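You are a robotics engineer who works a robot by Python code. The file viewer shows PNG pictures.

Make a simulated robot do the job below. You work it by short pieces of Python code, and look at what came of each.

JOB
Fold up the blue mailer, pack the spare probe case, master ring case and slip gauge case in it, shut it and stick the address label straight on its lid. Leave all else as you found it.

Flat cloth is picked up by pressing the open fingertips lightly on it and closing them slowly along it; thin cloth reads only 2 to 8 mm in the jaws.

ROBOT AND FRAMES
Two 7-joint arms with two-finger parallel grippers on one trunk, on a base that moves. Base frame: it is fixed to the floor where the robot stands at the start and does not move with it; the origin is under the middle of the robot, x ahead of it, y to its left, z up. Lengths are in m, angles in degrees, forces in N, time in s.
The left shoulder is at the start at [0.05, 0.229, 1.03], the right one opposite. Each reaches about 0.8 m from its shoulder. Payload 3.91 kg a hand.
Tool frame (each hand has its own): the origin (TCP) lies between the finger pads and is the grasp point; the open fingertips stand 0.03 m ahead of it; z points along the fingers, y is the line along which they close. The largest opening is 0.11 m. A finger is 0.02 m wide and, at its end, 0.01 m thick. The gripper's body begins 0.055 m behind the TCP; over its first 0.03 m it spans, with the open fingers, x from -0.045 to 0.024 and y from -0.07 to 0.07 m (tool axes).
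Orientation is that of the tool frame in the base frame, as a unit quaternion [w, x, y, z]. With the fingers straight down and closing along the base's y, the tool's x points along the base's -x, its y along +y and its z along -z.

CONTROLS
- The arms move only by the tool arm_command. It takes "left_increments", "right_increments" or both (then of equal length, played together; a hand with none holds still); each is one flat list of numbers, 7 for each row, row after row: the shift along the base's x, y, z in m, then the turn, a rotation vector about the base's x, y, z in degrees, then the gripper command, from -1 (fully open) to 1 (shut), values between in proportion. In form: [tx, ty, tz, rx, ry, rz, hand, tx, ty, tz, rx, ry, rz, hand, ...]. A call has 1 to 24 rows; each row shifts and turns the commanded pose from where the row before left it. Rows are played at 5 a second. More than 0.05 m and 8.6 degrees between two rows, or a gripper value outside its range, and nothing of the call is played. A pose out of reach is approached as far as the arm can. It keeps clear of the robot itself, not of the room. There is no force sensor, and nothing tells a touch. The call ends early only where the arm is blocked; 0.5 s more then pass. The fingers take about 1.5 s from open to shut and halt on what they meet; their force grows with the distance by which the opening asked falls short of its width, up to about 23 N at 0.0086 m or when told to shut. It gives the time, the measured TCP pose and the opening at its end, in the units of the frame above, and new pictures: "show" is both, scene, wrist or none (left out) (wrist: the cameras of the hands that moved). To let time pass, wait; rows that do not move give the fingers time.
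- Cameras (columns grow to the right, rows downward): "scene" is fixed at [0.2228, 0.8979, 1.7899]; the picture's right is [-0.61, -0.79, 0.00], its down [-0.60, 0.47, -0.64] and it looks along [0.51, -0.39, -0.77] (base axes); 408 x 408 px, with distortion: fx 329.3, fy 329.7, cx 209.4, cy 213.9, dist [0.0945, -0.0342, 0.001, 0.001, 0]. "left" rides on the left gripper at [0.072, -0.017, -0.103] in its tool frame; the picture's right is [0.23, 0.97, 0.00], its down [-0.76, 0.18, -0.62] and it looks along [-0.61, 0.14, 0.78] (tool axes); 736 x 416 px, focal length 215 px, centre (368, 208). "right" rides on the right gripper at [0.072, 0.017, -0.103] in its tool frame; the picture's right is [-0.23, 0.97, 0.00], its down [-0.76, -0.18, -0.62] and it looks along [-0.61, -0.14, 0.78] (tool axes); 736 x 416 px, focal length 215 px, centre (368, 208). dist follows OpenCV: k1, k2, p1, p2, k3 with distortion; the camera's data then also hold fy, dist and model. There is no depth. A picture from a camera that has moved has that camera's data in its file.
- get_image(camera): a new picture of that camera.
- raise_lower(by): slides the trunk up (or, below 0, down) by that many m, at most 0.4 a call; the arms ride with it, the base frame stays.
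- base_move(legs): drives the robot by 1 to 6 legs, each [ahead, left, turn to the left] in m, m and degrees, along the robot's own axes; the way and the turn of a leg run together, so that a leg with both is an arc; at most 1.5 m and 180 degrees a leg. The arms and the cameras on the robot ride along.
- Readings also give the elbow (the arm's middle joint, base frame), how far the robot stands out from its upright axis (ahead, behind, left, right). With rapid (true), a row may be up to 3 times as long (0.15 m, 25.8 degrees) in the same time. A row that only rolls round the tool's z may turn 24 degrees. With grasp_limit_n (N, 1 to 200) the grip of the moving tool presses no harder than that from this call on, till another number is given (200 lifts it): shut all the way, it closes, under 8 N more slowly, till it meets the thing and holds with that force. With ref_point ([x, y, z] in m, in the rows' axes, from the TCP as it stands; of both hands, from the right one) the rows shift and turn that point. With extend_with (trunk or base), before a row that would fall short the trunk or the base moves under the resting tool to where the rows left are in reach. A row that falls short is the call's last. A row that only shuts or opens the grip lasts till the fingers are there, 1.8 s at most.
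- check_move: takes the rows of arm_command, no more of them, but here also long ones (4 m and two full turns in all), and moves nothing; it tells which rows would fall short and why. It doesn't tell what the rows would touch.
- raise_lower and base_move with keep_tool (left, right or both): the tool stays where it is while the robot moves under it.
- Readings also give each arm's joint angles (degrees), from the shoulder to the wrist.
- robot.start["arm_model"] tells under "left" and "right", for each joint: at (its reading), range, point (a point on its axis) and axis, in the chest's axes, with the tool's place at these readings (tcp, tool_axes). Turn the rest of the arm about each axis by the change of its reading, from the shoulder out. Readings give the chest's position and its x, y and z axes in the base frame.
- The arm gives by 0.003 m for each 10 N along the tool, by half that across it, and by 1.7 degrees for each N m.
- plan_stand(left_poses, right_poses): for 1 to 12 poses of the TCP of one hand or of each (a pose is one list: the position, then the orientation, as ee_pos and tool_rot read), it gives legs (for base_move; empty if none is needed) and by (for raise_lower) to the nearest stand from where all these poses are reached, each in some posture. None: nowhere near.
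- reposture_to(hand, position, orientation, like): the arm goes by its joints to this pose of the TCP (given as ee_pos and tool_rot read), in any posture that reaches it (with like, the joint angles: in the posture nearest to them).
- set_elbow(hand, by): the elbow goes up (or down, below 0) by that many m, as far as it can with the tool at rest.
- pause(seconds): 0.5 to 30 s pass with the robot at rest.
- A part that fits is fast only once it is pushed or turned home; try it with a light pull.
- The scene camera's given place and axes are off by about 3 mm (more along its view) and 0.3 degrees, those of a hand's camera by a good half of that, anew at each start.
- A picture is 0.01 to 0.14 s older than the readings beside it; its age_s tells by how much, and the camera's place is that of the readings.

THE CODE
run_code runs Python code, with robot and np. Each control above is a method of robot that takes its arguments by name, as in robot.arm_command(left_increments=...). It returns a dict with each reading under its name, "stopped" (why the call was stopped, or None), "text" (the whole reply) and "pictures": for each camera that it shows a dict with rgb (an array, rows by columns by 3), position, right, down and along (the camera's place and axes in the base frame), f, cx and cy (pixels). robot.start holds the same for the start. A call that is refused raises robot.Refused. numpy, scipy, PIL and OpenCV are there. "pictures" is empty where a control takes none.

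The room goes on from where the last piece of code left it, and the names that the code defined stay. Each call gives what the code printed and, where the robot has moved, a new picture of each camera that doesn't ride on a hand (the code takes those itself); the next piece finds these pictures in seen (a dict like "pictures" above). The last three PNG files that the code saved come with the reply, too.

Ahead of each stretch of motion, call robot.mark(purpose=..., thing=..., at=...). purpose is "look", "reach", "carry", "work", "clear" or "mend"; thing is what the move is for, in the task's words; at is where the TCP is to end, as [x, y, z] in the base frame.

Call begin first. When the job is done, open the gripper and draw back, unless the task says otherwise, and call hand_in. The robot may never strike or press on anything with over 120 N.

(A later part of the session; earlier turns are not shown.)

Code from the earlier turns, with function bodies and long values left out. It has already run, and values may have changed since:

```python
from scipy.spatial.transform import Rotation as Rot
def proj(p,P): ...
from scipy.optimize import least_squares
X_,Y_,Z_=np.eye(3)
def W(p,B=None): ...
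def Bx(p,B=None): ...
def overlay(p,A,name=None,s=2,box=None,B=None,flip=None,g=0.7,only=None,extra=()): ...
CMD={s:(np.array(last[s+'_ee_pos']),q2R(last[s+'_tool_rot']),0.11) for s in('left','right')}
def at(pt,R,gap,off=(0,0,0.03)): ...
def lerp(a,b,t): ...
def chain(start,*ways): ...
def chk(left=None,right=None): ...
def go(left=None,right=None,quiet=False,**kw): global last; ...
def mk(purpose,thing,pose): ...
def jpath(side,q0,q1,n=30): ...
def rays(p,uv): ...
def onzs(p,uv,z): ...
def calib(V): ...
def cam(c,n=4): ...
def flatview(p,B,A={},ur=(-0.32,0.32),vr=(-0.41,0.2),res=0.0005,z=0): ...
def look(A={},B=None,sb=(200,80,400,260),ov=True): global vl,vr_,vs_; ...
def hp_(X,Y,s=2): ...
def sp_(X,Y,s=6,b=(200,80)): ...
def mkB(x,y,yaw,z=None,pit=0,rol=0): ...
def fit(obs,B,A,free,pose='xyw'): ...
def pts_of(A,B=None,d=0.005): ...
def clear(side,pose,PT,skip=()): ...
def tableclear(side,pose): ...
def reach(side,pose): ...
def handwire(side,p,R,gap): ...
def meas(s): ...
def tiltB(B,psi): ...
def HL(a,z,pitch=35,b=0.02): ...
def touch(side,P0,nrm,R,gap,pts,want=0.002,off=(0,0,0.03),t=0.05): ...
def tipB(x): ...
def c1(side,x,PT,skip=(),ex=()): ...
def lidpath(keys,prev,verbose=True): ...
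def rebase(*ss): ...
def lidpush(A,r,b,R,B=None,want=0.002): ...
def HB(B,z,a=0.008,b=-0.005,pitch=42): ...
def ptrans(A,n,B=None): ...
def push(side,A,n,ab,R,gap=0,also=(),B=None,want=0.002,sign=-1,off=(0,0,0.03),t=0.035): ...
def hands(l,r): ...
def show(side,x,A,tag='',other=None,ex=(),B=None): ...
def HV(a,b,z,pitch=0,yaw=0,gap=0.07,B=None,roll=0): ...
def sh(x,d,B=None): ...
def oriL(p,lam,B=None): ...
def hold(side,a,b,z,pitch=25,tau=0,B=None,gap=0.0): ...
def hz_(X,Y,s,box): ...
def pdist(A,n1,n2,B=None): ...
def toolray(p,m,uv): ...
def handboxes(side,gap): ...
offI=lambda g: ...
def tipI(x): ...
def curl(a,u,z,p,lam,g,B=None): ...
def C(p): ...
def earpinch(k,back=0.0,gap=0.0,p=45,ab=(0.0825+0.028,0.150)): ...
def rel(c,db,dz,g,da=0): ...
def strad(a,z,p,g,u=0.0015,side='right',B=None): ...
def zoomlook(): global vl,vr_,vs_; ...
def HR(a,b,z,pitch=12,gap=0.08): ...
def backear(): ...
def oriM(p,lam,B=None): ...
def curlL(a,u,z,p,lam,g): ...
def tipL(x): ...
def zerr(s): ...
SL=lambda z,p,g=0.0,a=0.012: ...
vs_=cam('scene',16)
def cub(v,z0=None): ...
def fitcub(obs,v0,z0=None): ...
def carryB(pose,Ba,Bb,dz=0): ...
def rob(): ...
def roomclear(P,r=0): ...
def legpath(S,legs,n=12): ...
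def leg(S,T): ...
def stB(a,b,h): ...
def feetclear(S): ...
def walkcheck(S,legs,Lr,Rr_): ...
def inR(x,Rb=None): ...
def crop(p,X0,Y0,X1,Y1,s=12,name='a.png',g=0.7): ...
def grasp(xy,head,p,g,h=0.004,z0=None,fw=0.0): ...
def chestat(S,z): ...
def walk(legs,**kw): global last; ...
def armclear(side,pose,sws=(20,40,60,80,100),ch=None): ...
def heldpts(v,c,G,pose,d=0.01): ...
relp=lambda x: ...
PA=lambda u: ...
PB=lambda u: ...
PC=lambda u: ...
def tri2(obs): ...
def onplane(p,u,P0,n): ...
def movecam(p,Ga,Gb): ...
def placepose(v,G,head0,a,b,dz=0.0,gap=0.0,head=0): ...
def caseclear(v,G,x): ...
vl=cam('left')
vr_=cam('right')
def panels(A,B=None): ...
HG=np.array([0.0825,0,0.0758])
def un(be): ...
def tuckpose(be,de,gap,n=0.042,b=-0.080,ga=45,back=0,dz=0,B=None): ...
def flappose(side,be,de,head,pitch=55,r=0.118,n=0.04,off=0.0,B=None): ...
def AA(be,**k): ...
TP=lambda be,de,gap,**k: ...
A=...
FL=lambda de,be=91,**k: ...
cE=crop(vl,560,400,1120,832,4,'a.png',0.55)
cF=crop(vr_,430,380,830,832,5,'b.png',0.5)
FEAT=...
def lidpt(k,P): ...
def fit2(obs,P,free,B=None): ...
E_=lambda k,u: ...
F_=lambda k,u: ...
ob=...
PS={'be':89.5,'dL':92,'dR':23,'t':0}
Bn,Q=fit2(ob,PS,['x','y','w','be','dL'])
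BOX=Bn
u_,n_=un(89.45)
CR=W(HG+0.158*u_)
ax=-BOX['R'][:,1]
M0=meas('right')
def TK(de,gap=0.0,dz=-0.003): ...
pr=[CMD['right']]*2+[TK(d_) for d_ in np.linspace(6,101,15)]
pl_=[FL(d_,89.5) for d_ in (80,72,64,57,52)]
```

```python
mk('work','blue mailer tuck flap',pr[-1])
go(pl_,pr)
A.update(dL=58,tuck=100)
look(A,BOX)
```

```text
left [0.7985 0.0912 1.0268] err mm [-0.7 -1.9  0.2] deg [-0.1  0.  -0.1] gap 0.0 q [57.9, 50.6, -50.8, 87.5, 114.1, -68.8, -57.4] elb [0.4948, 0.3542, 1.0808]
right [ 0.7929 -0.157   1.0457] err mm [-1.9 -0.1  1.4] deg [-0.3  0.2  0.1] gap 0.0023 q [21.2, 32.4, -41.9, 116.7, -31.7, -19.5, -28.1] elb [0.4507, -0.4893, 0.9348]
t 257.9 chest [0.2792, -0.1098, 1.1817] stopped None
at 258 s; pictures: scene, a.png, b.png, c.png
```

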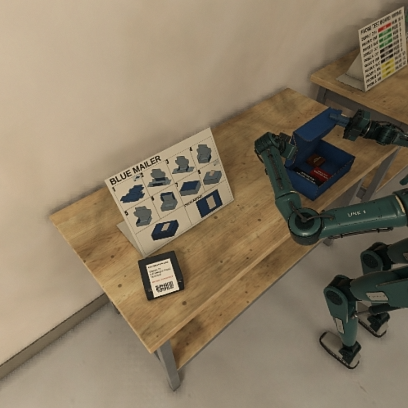

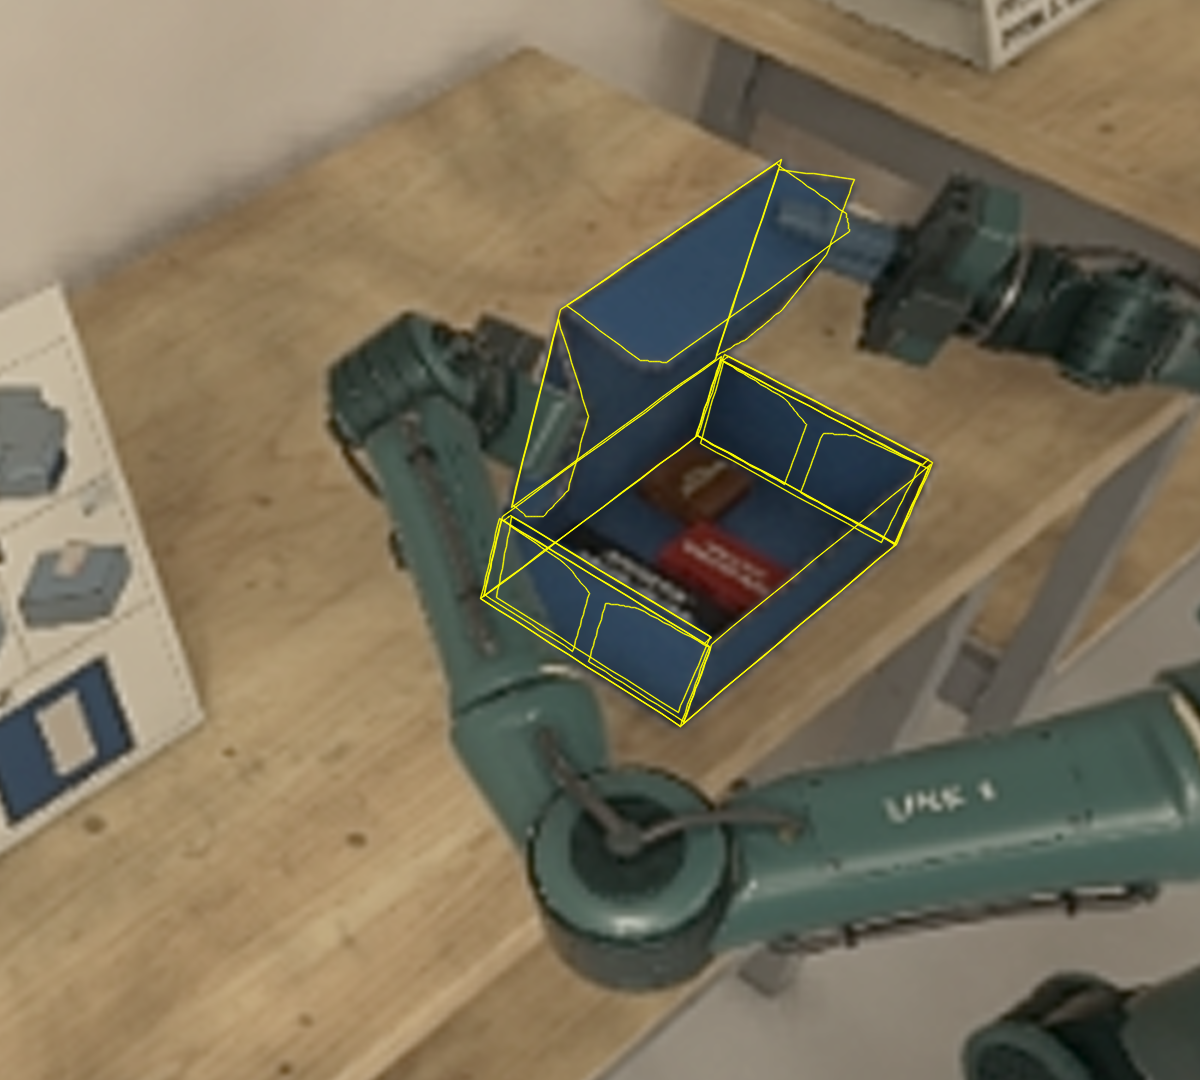

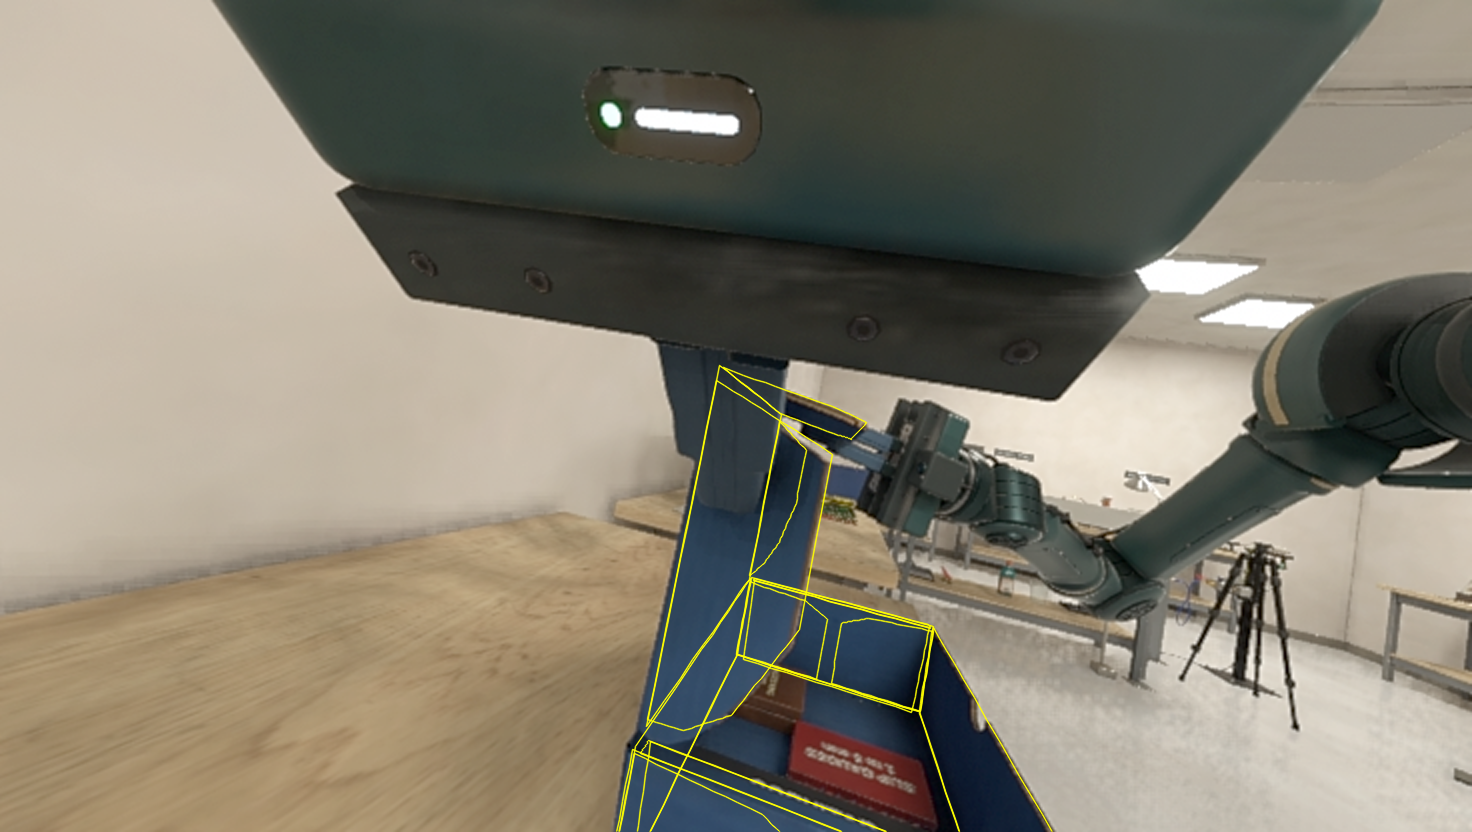

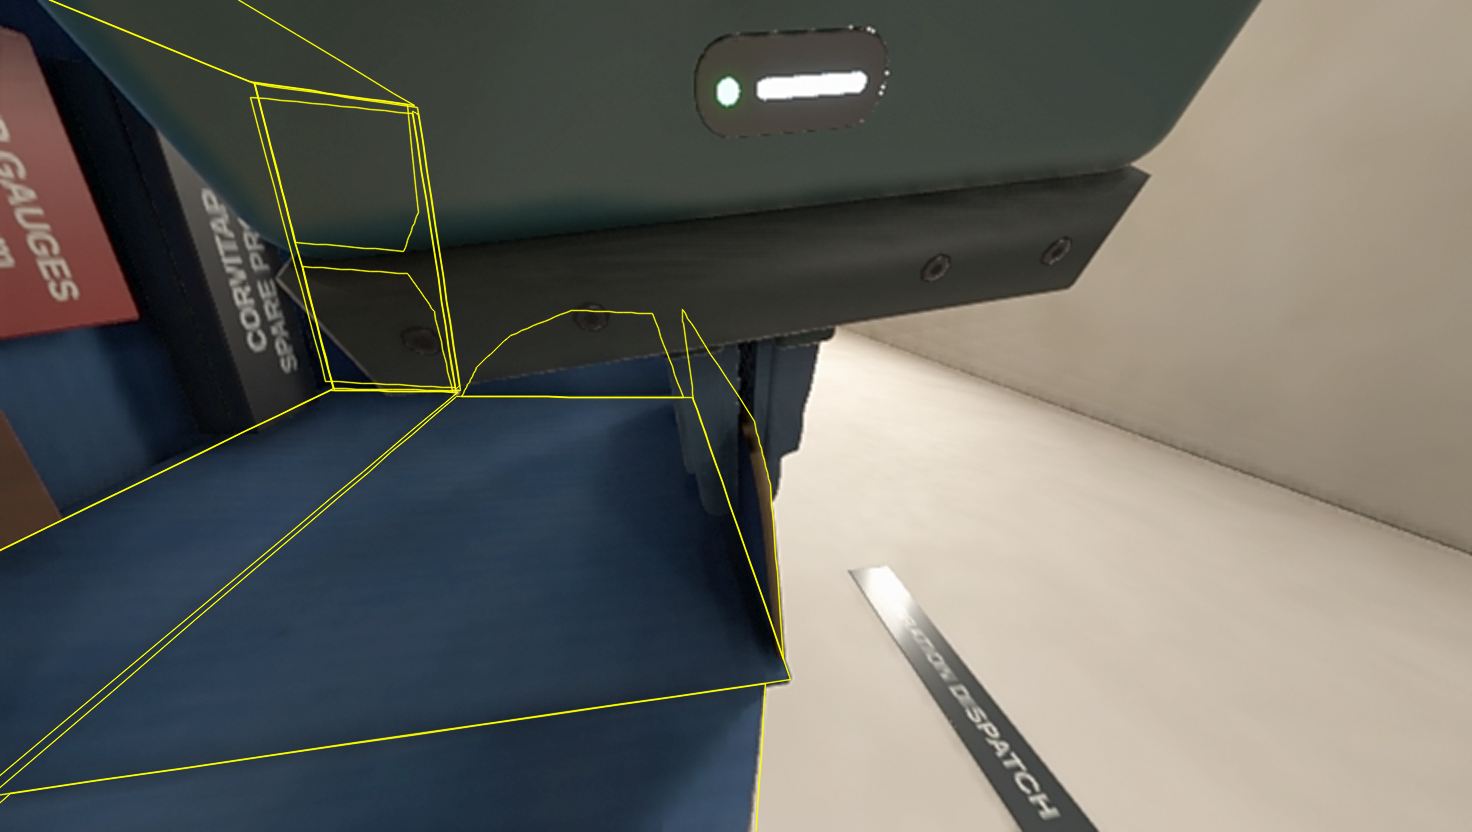

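```python
FR=lambda de,be=91,**k:flappose('right',be,de,100-max(de,0)*0.3,**{'n':0.042,**k})
t1=[TK(d_,dz=-0.002) for d_ in(93,85,77,70)]+[TK(67,0.0,dz=-0.001)]
t2=TK(67,0.03,dz=-0.001);t3=(t2[0]-t2[1][:,2]*0.035+BOX['R']@[0,-0.04,0],t2[1],0.03)
t6=FR(23,92,off=0.007)
t4=at(W([0.035,-0.195,0.235]),lerp(t3,t6,0.55)[1],0.008);t5=at(W([0.082,-0.2,0.192]),t6[1],0.0)
pr=chain(t2,(t3,0.025),t4,(t5,0.025),(t6,0.015))
A.update(tuck=67,lid=-1.5)
for x in pr: show('right',x,A,'R')
chk(None,t1+[t2]+pr)
```

```text
R [ 0.047 -0.081  0.248] g0.030 | fing tuck:tip- 10 | body tuck:body 56 | rch 0.31 tbl 0.218 hand 0.216
R [ 0.037 -0.1    0.252] g0.030 | fing tuck:tip- 11 | body tuck:body 74 | rch 0.30 tbl 0.222 hand 0.236
R [ 0.028 -0.119  0.256] g0.030 | fing tuck:tip- 15 | body tuck:body 92 | rch 0.29 tbl 0.226 hand 0.256
R [ 0.029 -0.132  0.252] g0.026 | fing tuck:tip- 19 | body tuck:bodb 96 | rch 0.31 tbl 0.228 hand 0.268
R [ 0.031 -0.144  0.248] g0.023 | fing tuck:tip- 30 | body tuck:bodb 101 | rch 0.33 tbl 0.229 hand 0.281
R [ 0.032 -0.157  0.244] g0.019 | fing dR:tip+ 42 | body tuck:bodb 108 | rch 0.34 tbl 0.227 hand 0.293
R [ 0.033 -0.17   0.241] g0.015 | fing dR:tip+ 38 | body tuck:bodb 116 | rch 0.37 tbl 0.226 hand 0.306
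R [ 0.034 -0.182  0.238] g0.012 | fing dR:tip- 39 | body dR:body 122 | rch 0.39 tbl 0.225 hand 0.319
R [ 0.035 -0.195  0.235] g0.008 | fing dR:tip- 43 | body dR:body 128 | rch 0.42 tbl 0.224 hand 0.332
R [ 0.044 -0.196  0.226] g0.006 | fing dR:tip- 33 | body dR:body 118 | rch 0.44 tbl 0.216 hand 0.331
R [ 0.054 -0.197  0.217] g0.005 | fing dR:tip- 26 | body dR:body 111 | rch 0.47 tbl 0.208 hand 0.332
R [ 0.063 -0.198  0.208] g0.003 | fing dR:tip+ 20 | body dR:body 105 | rch 0.50 tbl 0.200 hand 0.333
R [ 0.073 -0.199  0.2  ] g0.002 | fing dR:tip+ 20 | body dR:body 101 | rch 0.53 tbl 0.192 hand 0.334
R [ 0.082 -0.2    0.192] g0.000 | fing dR:tip+ 24 | body dR:bodb 100 | rch 0.56 tbl 0.182 hand 0.337
R [ 0.084 -0.187  0.19 ] g0.000 | fing dR:tip+ 16 | body dR:body 88 | rch 0.56 tbl 0.180 hand 0.324
R [ 0.086 -0.174  0.188] g0.000 | fing dR:tip+ 12 | body dR:body 77 | rch 0.56 tbl 0.179 hand 0.311
R [ 0.087 -0.161  0.187] g0.000 | fing dR:tip+ 9 | body dR:body 65 | rch 0.56 tbl 0.177 hand 0.298
every row is in reach
at 258 s; pictures: scene
```

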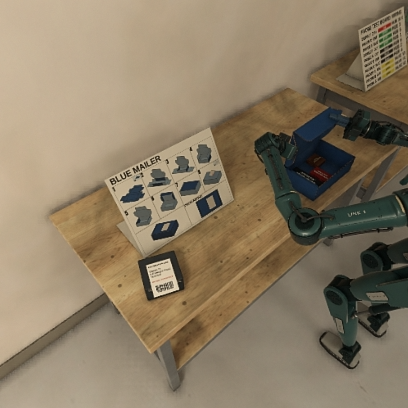

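```python
go(None,t1+[t2],quiet=True)
mk('reach','blue mailer dust flap',t6)
go(None,pr)
look(A,BOX)
```

```text
left [0.7997 0.0898 1.0269] err mm [ 0.5 -3.3  0.3] deg [ 0.   0.1 -0.2] gap 0.0 q [58.1, 50.5, -50.7, 87.5, 114.1, -68.9, -57.2] elb [0.4961, 0.3565, 1.0809]
right [ 0.8647 -0.261   1.0252] err mm [-0.3 -0.9 -2. ] deg [ 0.1 -0.1 -0.1] gap 0.0 q [70.5, 34.1, -57.4, 56.2, 118.8, -86.9, -78.4] elb [0.5968, -0.4892, 1.1046]
t 263.7 chest [0.2796, -0.1099, 1.1806] stopped None
at 264 s; pictures: scene, a.png, b.png, c.png
```

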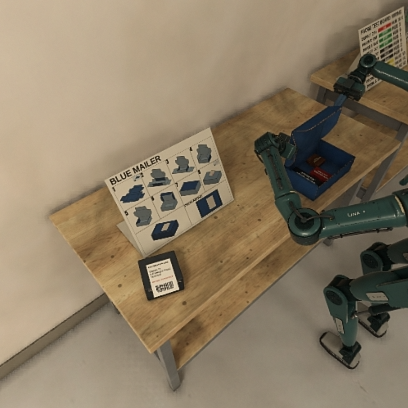

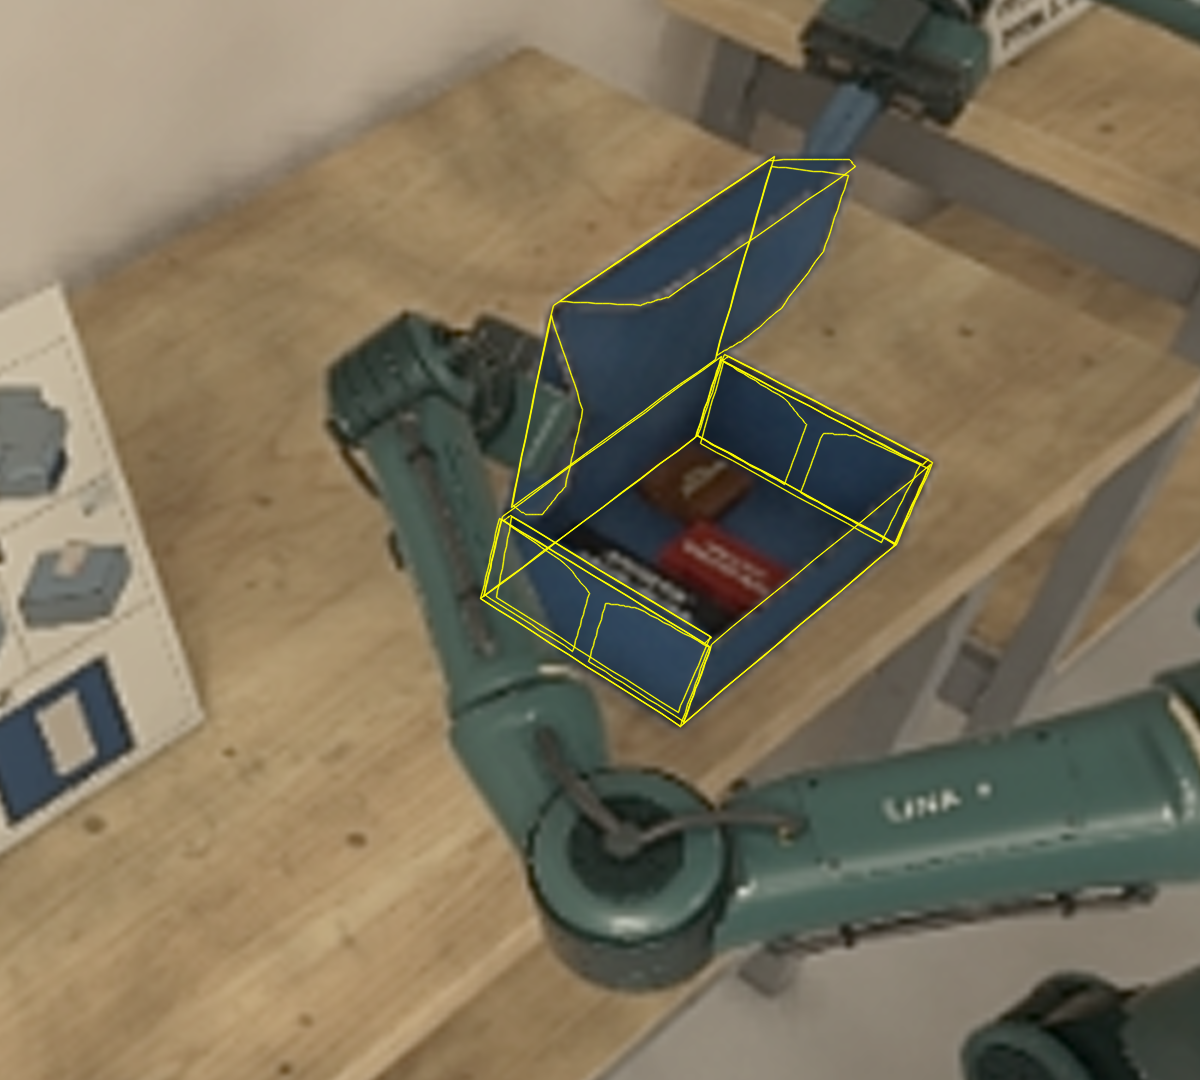

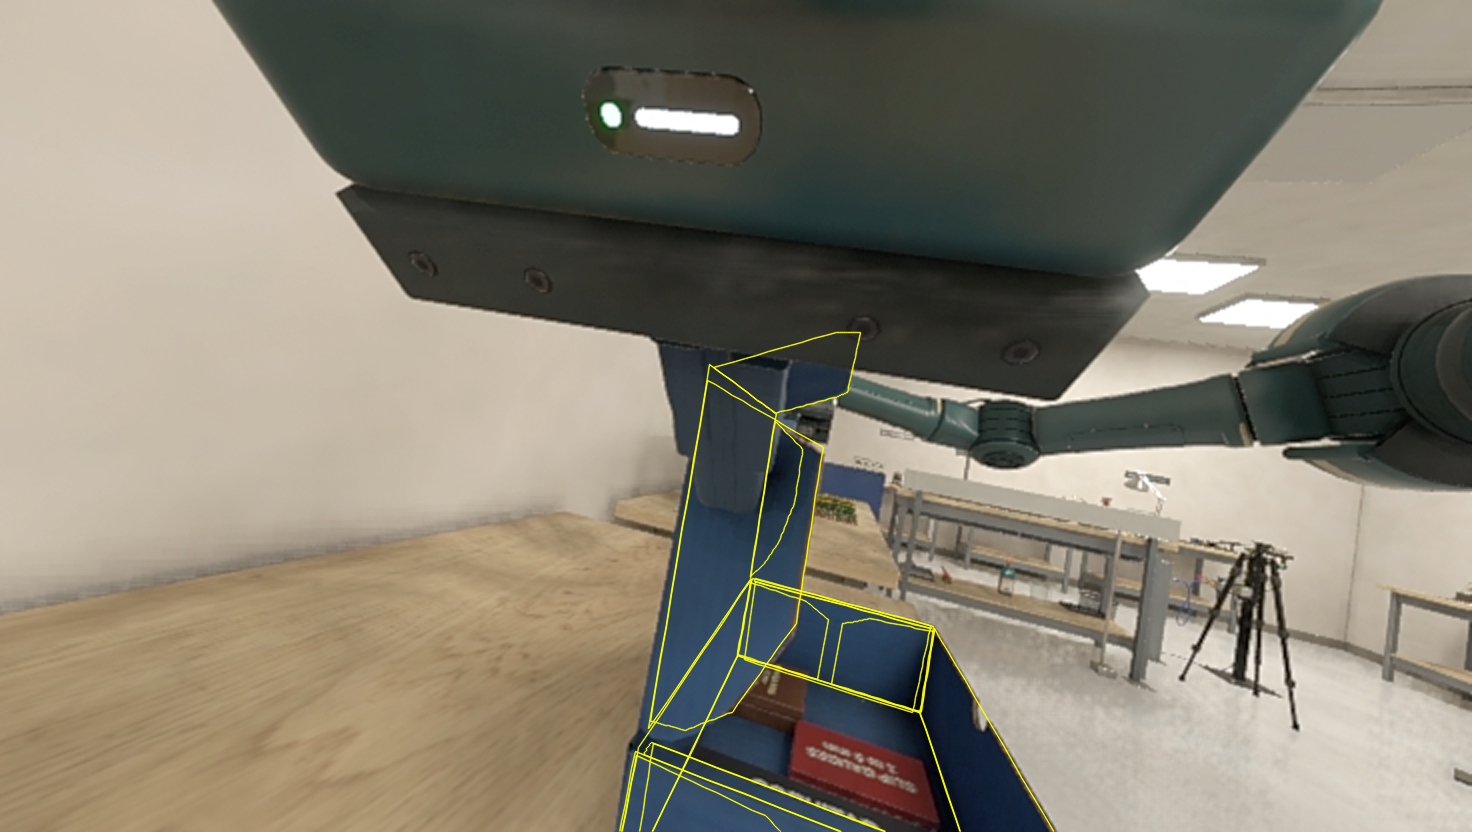

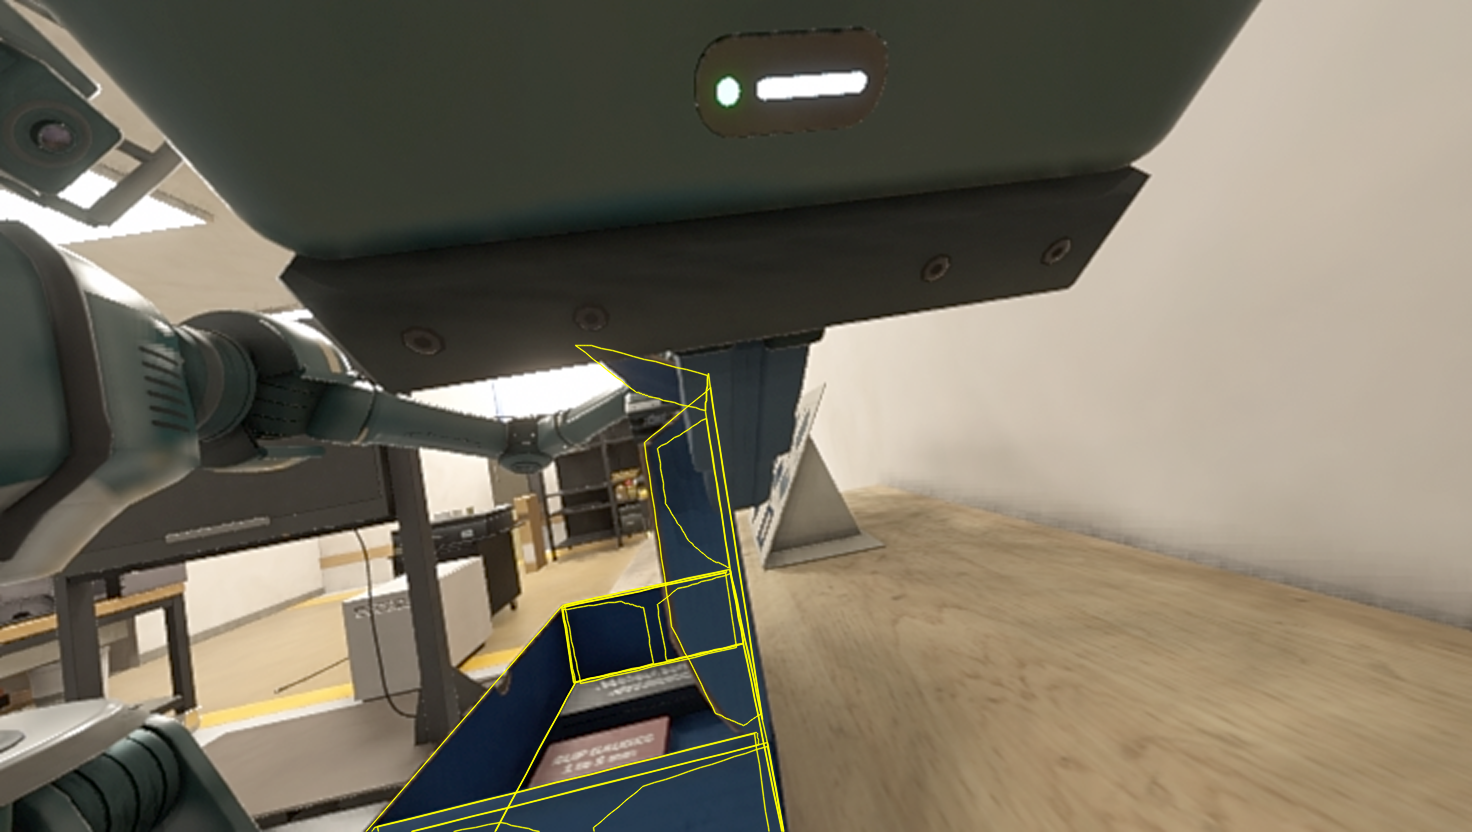

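```python
dRs=[23,29,36,43,50,57,64,71,78,84,90,96];dLs=np.interp(dRs,[23,35,60,88,96],[58,68,78,89,96]);bes=np.interp(dRs,[23,50,96],[91,84,75])
pl_=[FL(d_,b_) for d_,b_ in zip(dLs,bes)];pr=[FR(d_,b_) for d_,b_ in zip(dRs,bes)]
mk('work','blue mailer dust flaps',pr[-1])
go(pl_,pr)
A.update(lid=15,dL=96,dR=96)
look(A,BOX)
```

```text
left [0.7578 0.0596 1.0125] err mm [ 0.7 -0.1  0.4] deg [-0.  -0.1  0.1] gap 0.0 q [51.7, 58.8, -53.3, 109.3, 100.1, -49.3, -33.3] elb [0.4571, 0.3808, 1.0841]
right [ 0.7841 -0.2261  1.0113] err mm [ 0.9 -1.7 -0.8] deg [ 0.2 -0.3 -0.2] gap 0.0 q [58.5, 54.2, -59.7, 102.3, 106.9, -51.8, -42.3] elb [0.5208, -0.5734, 1.0902]
t 266.5 chest [0.2804, -0.1111, 1.182] stopped None
at 266 s; pictures: scene, a.png, b.png, c.png
```

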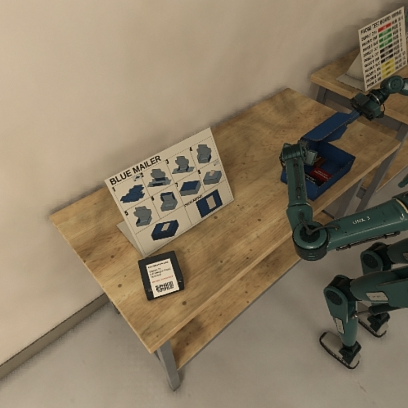

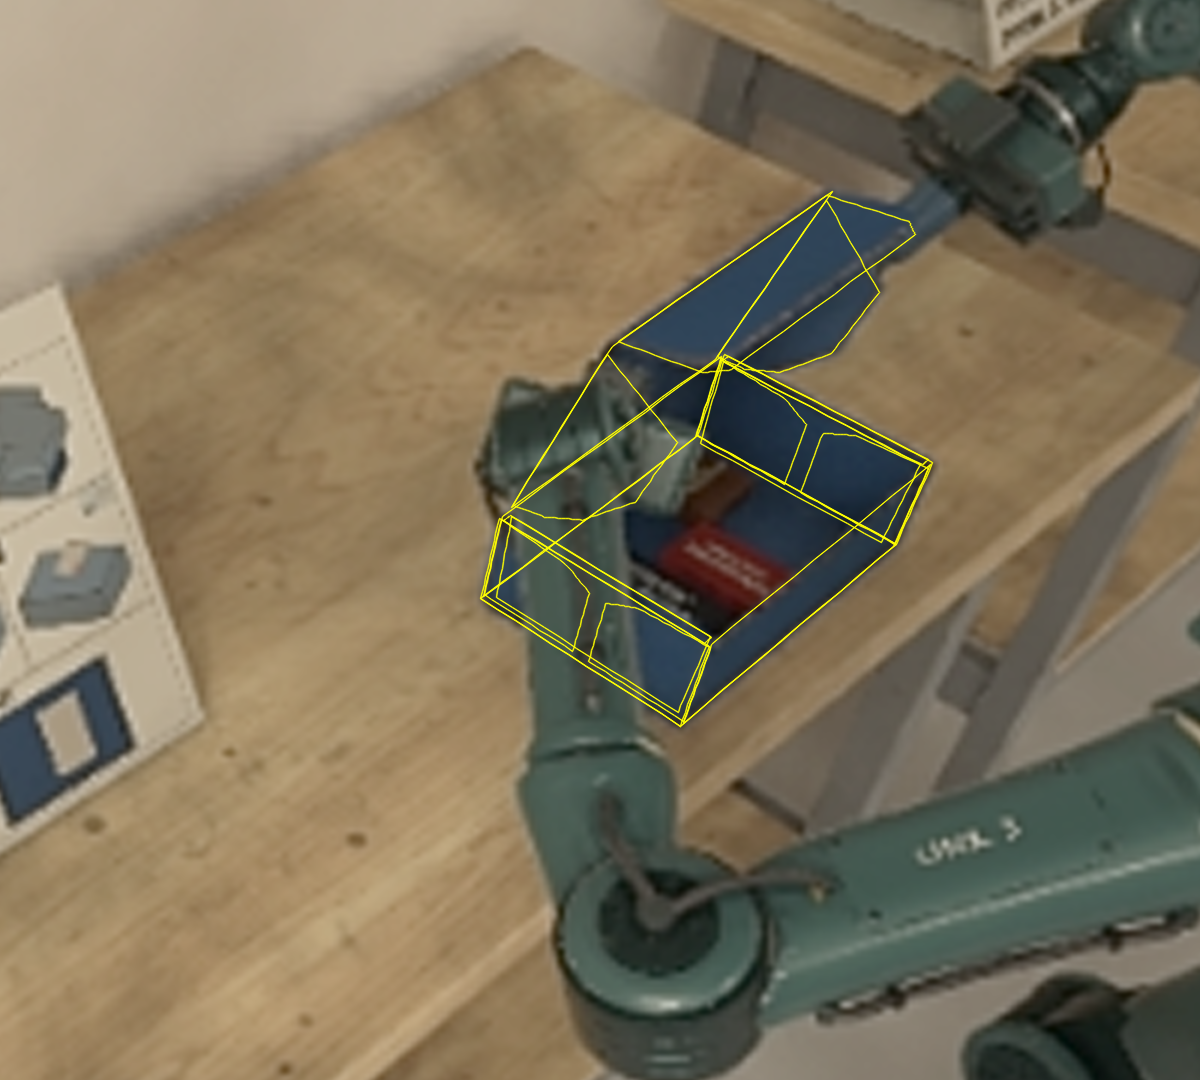

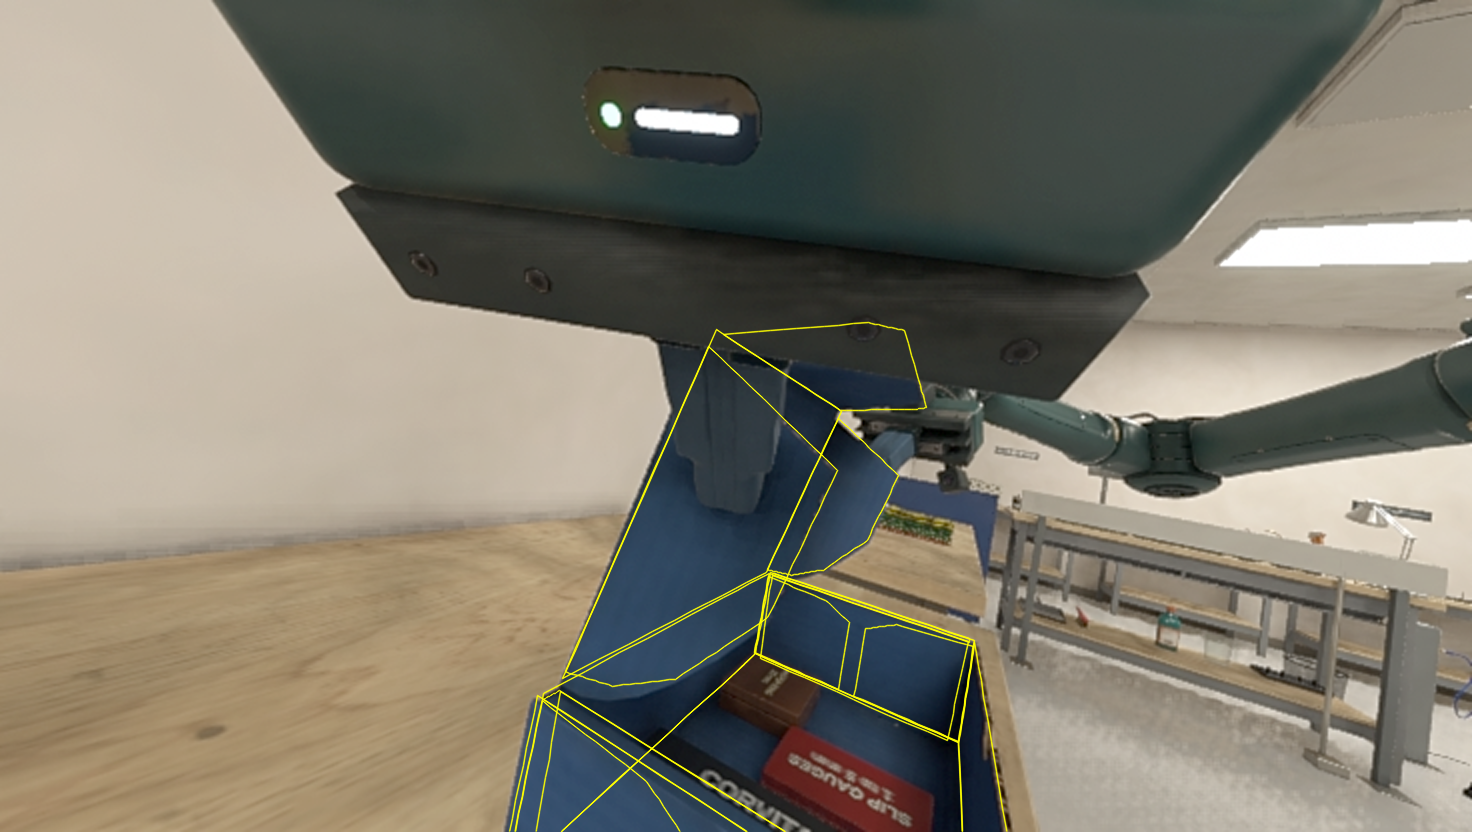

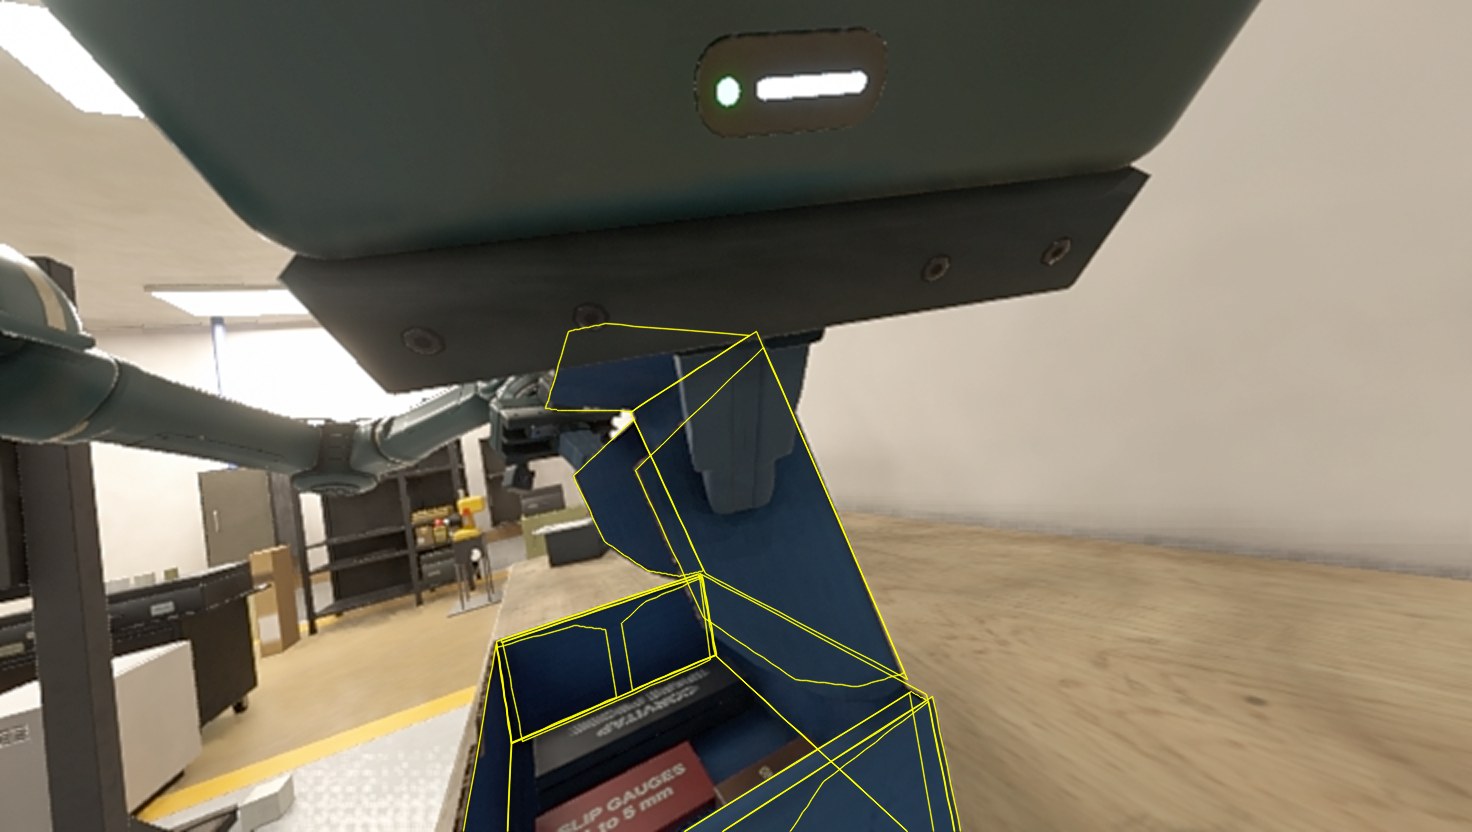

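```python
bes=np.linspace(71,29,12)
pl_=[FL(96,b_) for b_ in bes];pr=[FR(96,b_) for b_ in bes]
a_=AA(29,dL=96,dR=96);show('left',pl_[-1],a_,'L',other=pr[-1],ex=('dL',));show('right',pr[-1],a_,'R',other=pl_[-1],ex=('dR',))
mk('work','blue mailer lid',pr[-1])
go(pl_,pr)
A.update(lid=61)
look(A,BOX)
```

```text
L [-0.034  0.119  0.089] g0.000 | fing oL:tip+ 7 | body lid:bodb 47 | rch 0.36 tbl 0.079 hand 0.221
R [-0.034 -0.119  0.089] g0.000 | fing oR:tip- 7 | body lid:bodb 47 | rch 0.39 tbl 0.079 hand 0.221
left [0.705  0.0546 0.9286] err mm [ 0.2 -0.3 -0.9] deg [-0.  -0.  -0.2] gap 0.0 q [39.7, 63.6, -58.6, 115.5, 95.3, -35.9, -37.7] elb [0.4146, 0.3908, 1.0722]
right [ 0.7306 -0.231   0.9278] err mm [-0.3 -1.8 -1.7] deg [ 0.2 -0.2  0.1] gap 0.0 q [46.4, 59.3, -63.4, 109.0, 104.2, -40.2, -48.3] elb [0.4809, -0.5894, 1.0683]
t 269.4 chest [0.2803, -0.1112, 1.1824] stopped None
at 269 s; pictures: scene, a.png, b.png, c.png
```

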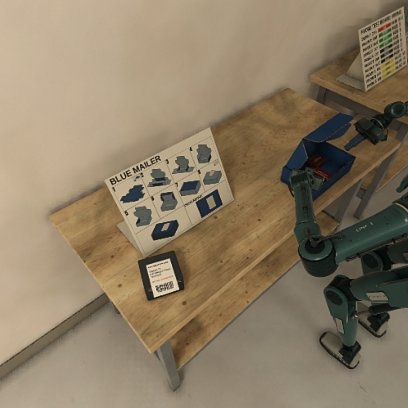

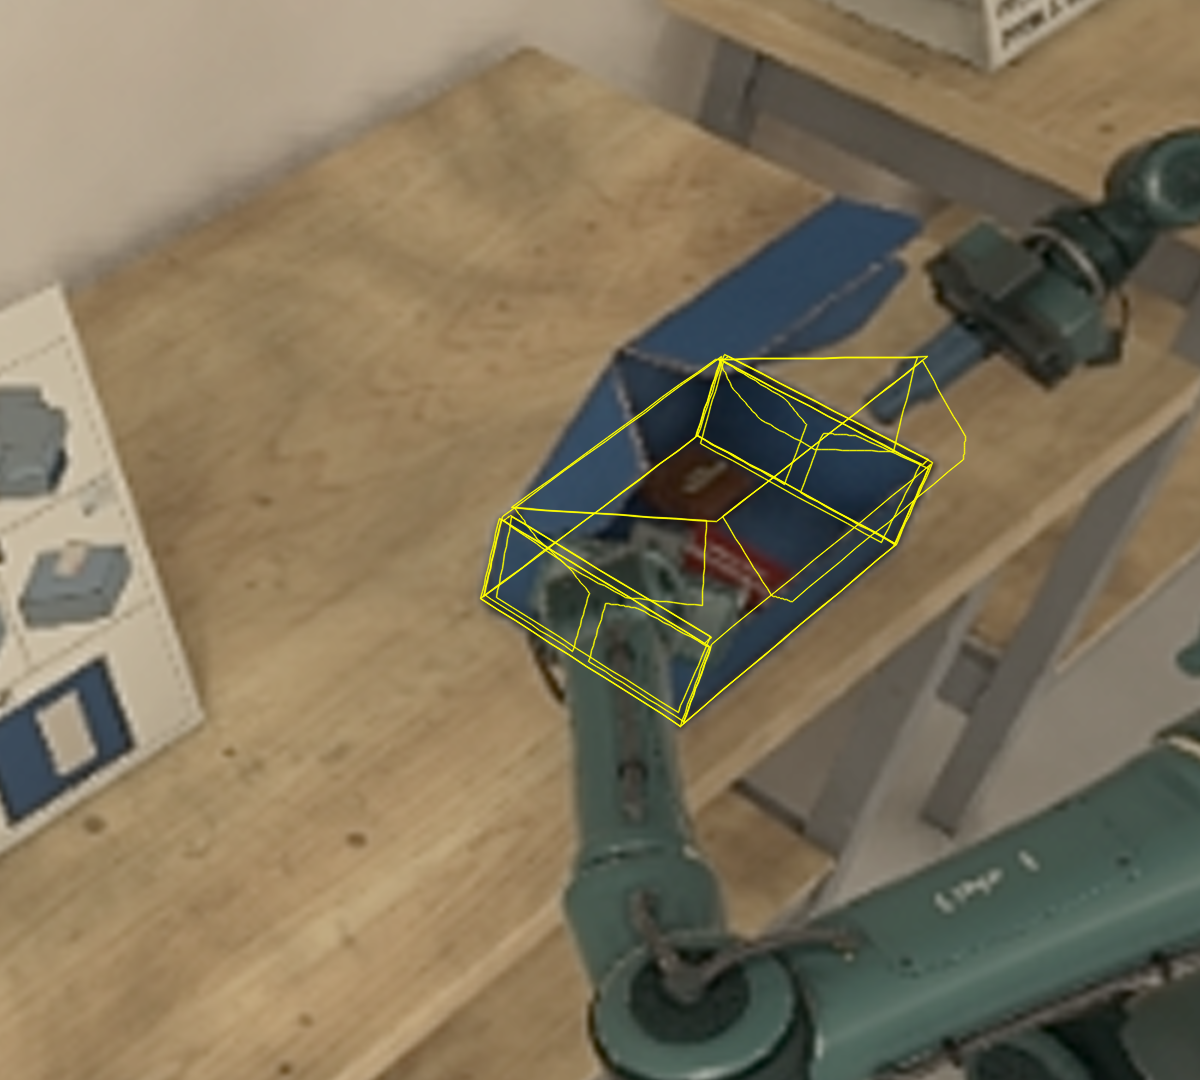

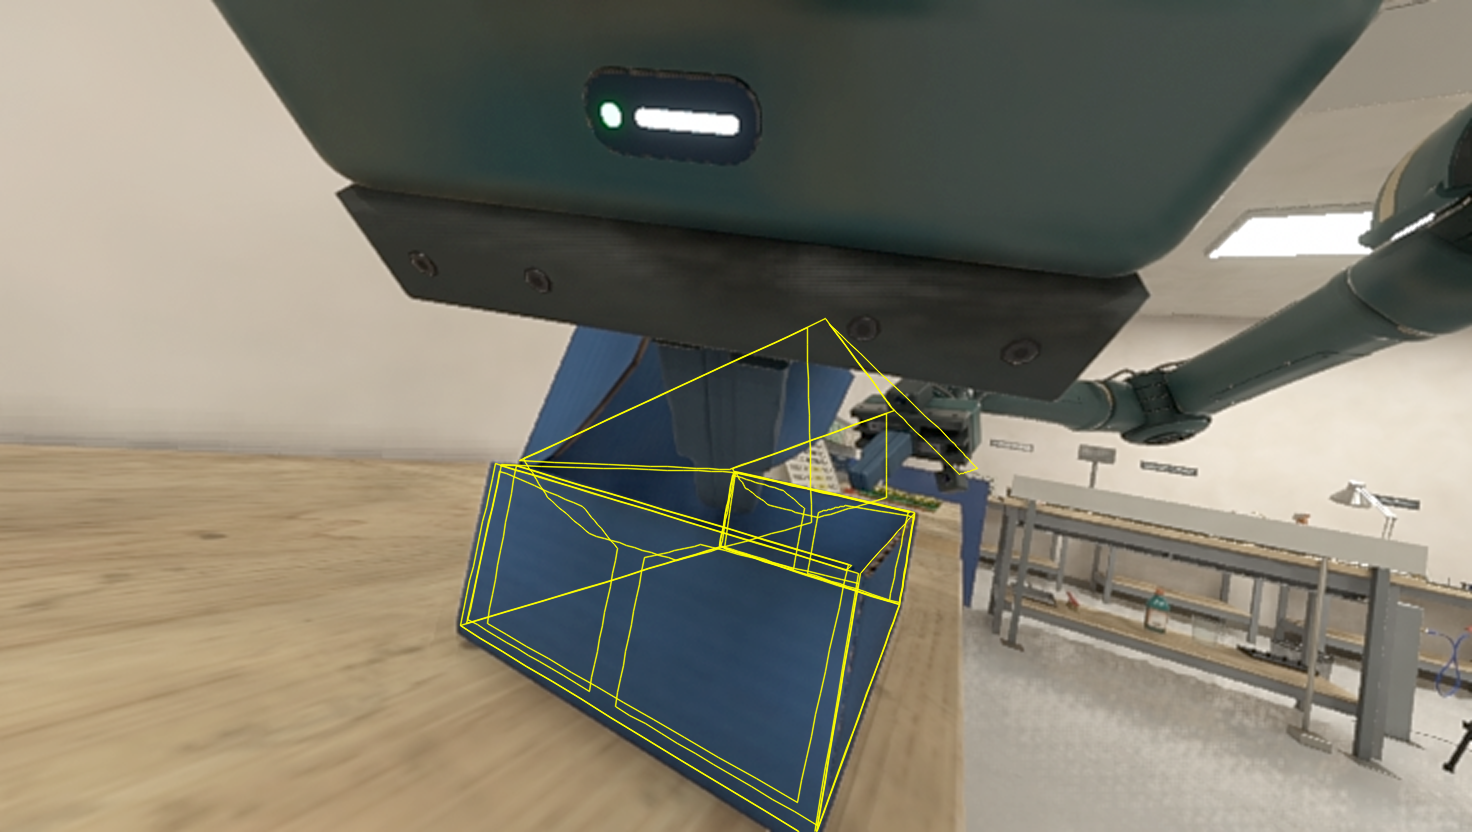

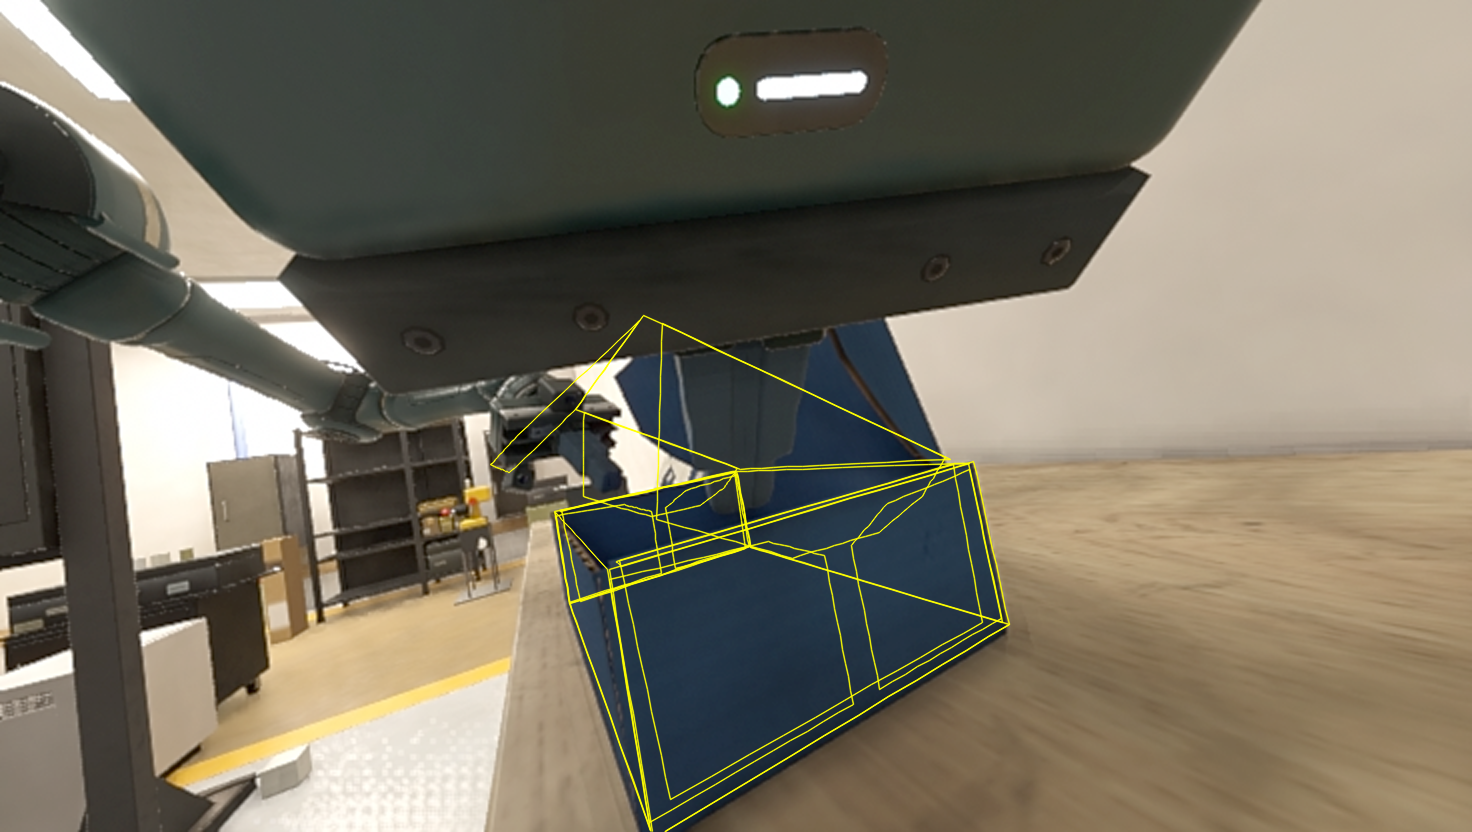

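```python
keepL8,keepR8,keepS8=vl,vr_,vs_
cG=crop(vl,440,320,940,680,5,'a.png',0.5);cH=crop(vr_,540,310,1030,670,5,'b.png',0.45)
overlay(vs_,None,'c.png',s=12,box=(272,105,364,205),g=0.6)
```

```text
a.png (266, 76, 516, 256)
b.png (221, 81, 466, 261)
at 269 s; pictures: a.png, b.png, c.png
```

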